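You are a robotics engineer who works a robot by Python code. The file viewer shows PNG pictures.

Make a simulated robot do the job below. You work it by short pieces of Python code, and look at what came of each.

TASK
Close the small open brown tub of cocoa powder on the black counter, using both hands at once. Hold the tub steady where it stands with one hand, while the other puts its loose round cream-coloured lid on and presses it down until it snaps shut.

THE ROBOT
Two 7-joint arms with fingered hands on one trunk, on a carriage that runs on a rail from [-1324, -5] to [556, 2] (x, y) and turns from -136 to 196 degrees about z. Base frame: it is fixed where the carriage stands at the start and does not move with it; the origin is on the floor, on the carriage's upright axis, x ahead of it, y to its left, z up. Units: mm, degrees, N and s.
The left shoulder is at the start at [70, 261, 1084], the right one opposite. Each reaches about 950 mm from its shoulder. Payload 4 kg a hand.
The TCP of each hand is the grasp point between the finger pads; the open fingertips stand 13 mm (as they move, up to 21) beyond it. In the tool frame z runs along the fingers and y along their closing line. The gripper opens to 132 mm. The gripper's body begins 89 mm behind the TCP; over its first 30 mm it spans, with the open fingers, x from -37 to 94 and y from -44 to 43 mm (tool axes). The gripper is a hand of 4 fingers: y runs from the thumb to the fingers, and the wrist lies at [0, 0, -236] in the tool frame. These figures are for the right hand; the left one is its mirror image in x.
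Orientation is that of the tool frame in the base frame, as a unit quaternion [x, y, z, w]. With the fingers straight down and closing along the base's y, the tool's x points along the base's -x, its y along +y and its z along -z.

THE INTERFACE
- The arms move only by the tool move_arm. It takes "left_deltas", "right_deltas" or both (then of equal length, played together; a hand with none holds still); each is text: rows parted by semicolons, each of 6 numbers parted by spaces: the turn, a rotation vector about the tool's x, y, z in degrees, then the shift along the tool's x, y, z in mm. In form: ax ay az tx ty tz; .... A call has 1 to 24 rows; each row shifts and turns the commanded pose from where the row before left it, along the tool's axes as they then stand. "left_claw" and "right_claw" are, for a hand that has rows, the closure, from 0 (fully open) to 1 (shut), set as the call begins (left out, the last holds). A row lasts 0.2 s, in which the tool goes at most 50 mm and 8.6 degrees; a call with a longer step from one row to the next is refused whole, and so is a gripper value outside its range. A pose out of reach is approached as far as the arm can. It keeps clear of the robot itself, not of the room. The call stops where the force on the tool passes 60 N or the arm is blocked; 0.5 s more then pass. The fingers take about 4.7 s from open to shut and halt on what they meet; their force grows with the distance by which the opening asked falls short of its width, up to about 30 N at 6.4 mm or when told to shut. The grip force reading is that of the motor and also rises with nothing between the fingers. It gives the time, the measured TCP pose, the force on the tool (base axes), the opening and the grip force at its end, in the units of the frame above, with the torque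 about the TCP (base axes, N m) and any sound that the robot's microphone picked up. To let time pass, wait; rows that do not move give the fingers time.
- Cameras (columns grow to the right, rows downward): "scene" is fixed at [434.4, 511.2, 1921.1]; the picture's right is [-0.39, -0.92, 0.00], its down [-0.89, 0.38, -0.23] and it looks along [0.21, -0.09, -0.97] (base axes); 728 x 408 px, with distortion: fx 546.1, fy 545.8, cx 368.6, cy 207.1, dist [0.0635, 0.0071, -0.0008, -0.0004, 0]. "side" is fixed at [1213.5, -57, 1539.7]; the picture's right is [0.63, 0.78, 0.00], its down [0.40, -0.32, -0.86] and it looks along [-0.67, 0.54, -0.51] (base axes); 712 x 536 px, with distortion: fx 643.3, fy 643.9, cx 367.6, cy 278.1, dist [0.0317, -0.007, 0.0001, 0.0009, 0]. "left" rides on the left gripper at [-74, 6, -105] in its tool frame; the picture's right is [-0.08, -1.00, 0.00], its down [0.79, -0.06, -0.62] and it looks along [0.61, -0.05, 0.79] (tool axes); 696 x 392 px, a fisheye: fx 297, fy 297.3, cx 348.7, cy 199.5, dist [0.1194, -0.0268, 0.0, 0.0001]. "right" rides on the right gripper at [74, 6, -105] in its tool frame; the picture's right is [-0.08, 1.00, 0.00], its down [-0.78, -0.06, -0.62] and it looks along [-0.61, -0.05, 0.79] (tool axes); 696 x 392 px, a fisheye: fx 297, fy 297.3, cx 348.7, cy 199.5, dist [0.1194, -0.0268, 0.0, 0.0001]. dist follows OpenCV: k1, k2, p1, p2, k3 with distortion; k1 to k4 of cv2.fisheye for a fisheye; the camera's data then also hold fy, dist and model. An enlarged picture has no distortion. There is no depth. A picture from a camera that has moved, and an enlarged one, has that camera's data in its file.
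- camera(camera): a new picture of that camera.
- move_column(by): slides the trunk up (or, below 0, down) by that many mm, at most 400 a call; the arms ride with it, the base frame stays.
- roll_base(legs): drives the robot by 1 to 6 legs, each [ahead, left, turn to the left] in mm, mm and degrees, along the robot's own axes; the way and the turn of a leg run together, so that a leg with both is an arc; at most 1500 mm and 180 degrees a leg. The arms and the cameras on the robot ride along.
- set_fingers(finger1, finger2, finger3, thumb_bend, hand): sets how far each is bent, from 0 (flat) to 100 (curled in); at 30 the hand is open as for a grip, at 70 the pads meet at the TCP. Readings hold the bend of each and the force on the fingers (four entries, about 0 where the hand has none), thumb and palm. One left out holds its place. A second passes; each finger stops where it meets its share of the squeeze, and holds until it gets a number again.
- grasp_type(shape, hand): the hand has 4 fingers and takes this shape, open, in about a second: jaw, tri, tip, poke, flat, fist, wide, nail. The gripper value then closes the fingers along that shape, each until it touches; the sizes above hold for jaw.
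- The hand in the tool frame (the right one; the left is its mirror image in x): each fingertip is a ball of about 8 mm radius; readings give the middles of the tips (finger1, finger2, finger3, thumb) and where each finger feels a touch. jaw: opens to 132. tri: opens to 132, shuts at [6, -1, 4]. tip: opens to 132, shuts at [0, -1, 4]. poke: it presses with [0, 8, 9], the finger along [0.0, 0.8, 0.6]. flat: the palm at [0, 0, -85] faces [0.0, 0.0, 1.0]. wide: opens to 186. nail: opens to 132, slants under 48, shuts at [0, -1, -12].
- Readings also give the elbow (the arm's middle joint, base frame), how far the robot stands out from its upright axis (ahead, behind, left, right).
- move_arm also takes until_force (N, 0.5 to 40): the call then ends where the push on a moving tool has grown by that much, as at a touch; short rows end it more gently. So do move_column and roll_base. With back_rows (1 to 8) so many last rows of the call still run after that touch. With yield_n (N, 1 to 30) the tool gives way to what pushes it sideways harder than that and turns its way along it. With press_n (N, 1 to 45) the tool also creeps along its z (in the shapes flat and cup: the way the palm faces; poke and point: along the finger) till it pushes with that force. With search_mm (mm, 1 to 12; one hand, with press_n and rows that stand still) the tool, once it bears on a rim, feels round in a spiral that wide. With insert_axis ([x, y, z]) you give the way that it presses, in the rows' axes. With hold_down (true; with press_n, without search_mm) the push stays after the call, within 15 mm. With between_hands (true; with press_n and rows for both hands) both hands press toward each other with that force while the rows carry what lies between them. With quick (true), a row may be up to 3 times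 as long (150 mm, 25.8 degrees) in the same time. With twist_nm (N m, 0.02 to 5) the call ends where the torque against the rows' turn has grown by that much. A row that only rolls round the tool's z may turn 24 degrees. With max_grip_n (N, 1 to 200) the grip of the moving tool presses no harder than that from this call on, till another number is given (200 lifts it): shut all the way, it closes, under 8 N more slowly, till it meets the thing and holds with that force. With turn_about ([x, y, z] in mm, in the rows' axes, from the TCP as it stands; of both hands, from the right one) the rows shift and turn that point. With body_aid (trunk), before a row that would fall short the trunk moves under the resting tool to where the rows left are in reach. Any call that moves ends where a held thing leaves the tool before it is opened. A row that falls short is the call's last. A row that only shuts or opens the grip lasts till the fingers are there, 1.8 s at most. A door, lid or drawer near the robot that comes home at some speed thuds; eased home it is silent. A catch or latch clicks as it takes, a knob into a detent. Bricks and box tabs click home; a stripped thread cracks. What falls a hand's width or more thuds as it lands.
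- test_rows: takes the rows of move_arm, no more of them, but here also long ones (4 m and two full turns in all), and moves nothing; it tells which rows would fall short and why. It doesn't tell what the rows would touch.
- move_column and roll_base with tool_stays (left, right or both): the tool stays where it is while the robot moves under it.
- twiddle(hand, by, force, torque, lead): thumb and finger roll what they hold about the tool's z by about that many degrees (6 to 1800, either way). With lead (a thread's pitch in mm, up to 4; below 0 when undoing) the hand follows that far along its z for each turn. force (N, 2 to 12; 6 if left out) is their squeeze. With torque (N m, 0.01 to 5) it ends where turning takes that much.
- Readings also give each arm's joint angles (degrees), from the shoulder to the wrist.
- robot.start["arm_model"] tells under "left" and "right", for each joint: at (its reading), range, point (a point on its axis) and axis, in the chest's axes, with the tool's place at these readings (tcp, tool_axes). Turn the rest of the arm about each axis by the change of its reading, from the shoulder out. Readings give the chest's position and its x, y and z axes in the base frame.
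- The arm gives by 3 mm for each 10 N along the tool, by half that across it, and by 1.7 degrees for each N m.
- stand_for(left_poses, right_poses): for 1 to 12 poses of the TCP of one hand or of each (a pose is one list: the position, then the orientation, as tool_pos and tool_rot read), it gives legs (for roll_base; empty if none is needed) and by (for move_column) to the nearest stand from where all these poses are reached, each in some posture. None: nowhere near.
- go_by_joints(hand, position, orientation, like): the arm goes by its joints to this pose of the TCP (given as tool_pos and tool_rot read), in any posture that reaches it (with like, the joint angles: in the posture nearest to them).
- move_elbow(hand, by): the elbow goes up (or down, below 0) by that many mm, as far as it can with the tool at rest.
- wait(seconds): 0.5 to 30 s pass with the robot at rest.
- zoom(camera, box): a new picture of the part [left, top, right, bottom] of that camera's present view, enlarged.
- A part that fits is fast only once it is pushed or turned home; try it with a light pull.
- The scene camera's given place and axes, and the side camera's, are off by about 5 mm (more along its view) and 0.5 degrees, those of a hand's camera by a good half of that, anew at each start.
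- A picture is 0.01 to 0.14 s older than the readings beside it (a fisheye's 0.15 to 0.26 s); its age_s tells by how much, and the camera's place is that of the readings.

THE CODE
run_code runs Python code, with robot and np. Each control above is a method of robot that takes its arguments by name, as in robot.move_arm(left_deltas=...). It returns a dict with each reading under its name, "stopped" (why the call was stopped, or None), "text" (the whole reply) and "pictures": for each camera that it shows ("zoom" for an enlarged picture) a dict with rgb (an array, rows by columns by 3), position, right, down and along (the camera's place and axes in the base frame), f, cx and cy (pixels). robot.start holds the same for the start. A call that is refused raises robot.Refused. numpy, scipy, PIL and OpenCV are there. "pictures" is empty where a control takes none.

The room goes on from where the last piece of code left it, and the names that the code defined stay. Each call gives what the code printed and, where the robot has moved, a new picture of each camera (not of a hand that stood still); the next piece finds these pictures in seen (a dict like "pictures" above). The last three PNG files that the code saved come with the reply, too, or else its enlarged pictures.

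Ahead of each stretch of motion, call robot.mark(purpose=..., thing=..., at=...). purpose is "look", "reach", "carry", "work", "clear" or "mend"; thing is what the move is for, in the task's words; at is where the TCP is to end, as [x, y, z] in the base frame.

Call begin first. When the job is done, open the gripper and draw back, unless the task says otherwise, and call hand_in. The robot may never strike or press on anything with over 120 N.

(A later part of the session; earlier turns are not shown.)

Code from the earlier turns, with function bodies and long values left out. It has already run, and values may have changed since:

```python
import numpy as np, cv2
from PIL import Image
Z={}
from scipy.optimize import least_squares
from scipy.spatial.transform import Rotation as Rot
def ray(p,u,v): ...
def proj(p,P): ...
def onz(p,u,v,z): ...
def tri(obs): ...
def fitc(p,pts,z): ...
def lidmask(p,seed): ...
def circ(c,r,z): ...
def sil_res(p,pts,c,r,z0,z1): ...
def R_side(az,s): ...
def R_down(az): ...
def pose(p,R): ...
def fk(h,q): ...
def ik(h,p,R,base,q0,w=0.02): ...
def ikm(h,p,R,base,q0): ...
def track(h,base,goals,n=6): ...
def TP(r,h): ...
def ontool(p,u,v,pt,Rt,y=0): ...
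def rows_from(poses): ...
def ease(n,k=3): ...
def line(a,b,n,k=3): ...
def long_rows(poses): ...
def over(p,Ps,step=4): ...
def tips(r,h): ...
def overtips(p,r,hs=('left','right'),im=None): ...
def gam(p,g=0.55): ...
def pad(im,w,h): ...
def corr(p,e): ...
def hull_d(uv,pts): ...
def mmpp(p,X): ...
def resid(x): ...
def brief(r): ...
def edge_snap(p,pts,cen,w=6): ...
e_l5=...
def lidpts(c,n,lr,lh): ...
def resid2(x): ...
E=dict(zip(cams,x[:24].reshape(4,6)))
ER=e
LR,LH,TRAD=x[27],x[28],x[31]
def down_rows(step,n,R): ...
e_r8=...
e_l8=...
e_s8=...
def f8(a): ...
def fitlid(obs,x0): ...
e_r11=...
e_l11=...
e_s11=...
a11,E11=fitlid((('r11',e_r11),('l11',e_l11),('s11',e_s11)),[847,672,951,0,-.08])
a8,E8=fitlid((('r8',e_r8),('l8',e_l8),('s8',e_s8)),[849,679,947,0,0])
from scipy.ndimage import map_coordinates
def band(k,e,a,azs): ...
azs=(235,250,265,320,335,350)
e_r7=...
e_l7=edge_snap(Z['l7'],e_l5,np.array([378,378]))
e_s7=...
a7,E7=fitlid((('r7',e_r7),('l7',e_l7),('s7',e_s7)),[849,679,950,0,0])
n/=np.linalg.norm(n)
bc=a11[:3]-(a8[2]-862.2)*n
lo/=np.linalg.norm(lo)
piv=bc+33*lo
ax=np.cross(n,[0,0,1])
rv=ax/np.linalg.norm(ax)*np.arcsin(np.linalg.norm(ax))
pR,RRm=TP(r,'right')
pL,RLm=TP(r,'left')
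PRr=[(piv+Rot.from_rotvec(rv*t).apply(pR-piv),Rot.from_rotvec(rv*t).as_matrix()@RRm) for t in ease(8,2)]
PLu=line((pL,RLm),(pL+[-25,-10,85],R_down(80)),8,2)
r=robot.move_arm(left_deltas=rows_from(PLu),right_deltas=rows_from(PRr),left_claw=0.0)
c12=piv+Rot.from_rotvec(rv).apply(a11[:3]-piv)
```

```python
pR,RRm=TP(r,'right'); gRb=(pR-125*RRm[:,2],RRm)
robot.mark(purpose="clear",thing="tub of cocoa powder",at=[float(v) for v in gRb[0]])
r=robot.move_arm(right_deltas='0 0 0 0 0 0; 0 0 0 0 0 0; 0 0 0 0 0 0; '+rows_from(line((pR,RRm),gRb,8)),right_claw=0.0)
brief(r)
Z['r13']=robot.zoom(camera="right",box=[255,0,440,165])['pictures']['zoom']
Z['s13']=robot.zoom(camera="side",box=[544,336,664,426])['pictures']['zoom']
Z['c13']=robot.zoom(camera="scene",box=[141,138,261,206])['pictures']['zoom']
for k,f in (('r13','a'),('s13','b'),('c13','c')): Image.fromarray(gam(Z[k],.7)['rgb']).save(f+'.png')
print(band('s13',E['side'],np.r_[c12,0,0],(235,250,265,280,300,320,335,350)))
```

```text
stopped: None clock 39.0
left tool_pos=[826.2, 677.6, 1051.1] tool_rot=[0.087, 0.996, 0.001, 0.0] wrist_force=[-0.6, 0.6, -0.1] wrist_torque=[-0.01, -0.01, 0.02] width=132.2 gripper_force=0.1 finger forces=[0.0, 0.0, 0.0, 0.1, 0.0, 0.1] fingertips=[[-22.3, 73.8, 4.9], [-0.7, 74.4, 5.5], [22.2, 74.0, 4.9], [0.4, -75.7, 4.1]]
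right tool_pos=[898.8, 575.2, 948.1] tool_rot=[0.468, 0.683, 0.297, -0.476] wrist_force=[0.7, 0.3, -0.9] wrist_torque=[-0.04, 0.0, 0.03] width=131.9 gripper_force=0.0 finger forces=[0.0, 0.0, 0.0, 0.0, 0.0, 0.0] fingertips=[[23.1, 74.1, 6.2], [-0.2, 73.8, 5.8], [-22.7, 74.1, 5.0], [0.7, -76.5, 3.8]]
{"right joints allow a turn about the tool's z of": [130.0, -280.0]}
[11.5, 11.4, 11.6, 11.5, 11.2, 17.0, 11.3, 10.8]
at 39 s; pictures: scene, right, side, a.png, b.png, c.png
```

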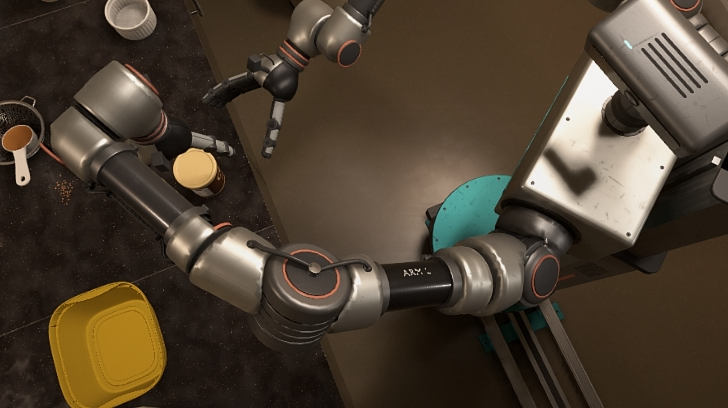

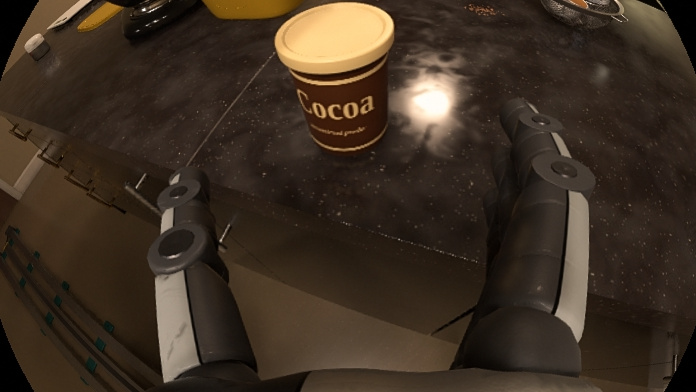

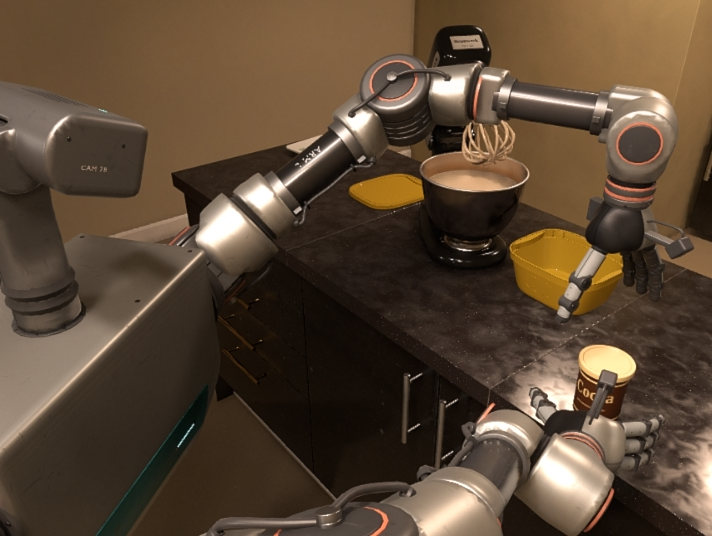

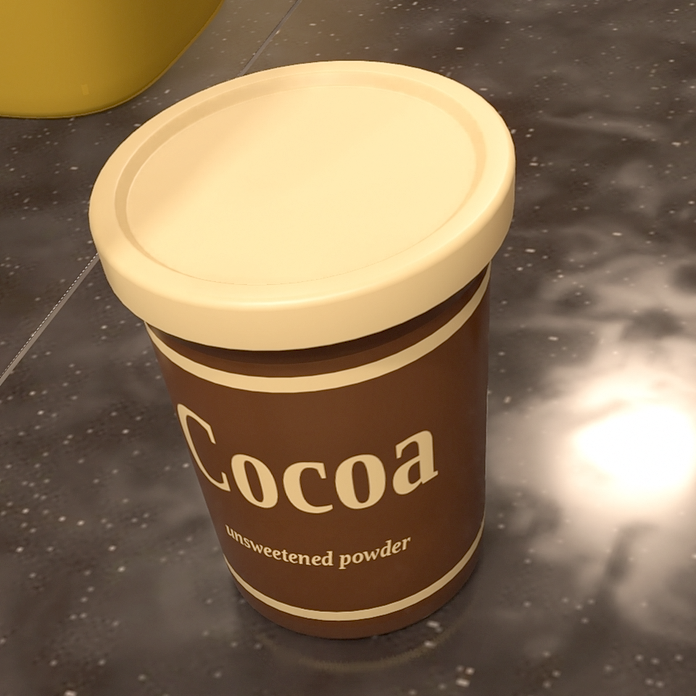

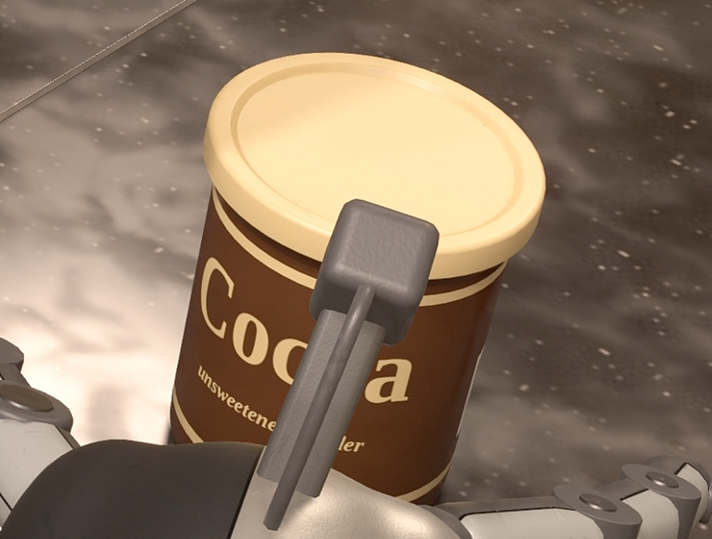

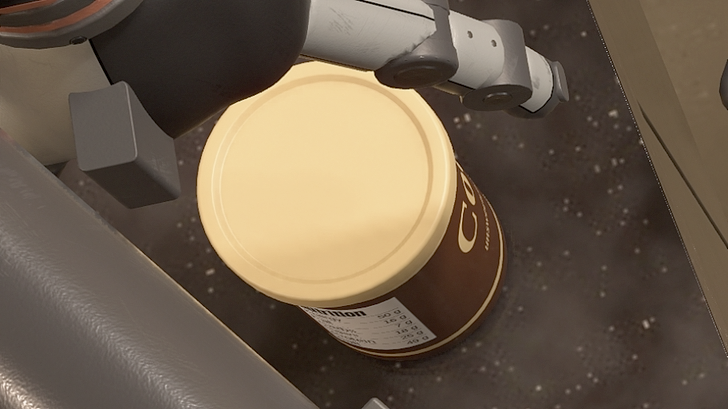

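Request:
hand_in()

```text
Handed in.
```

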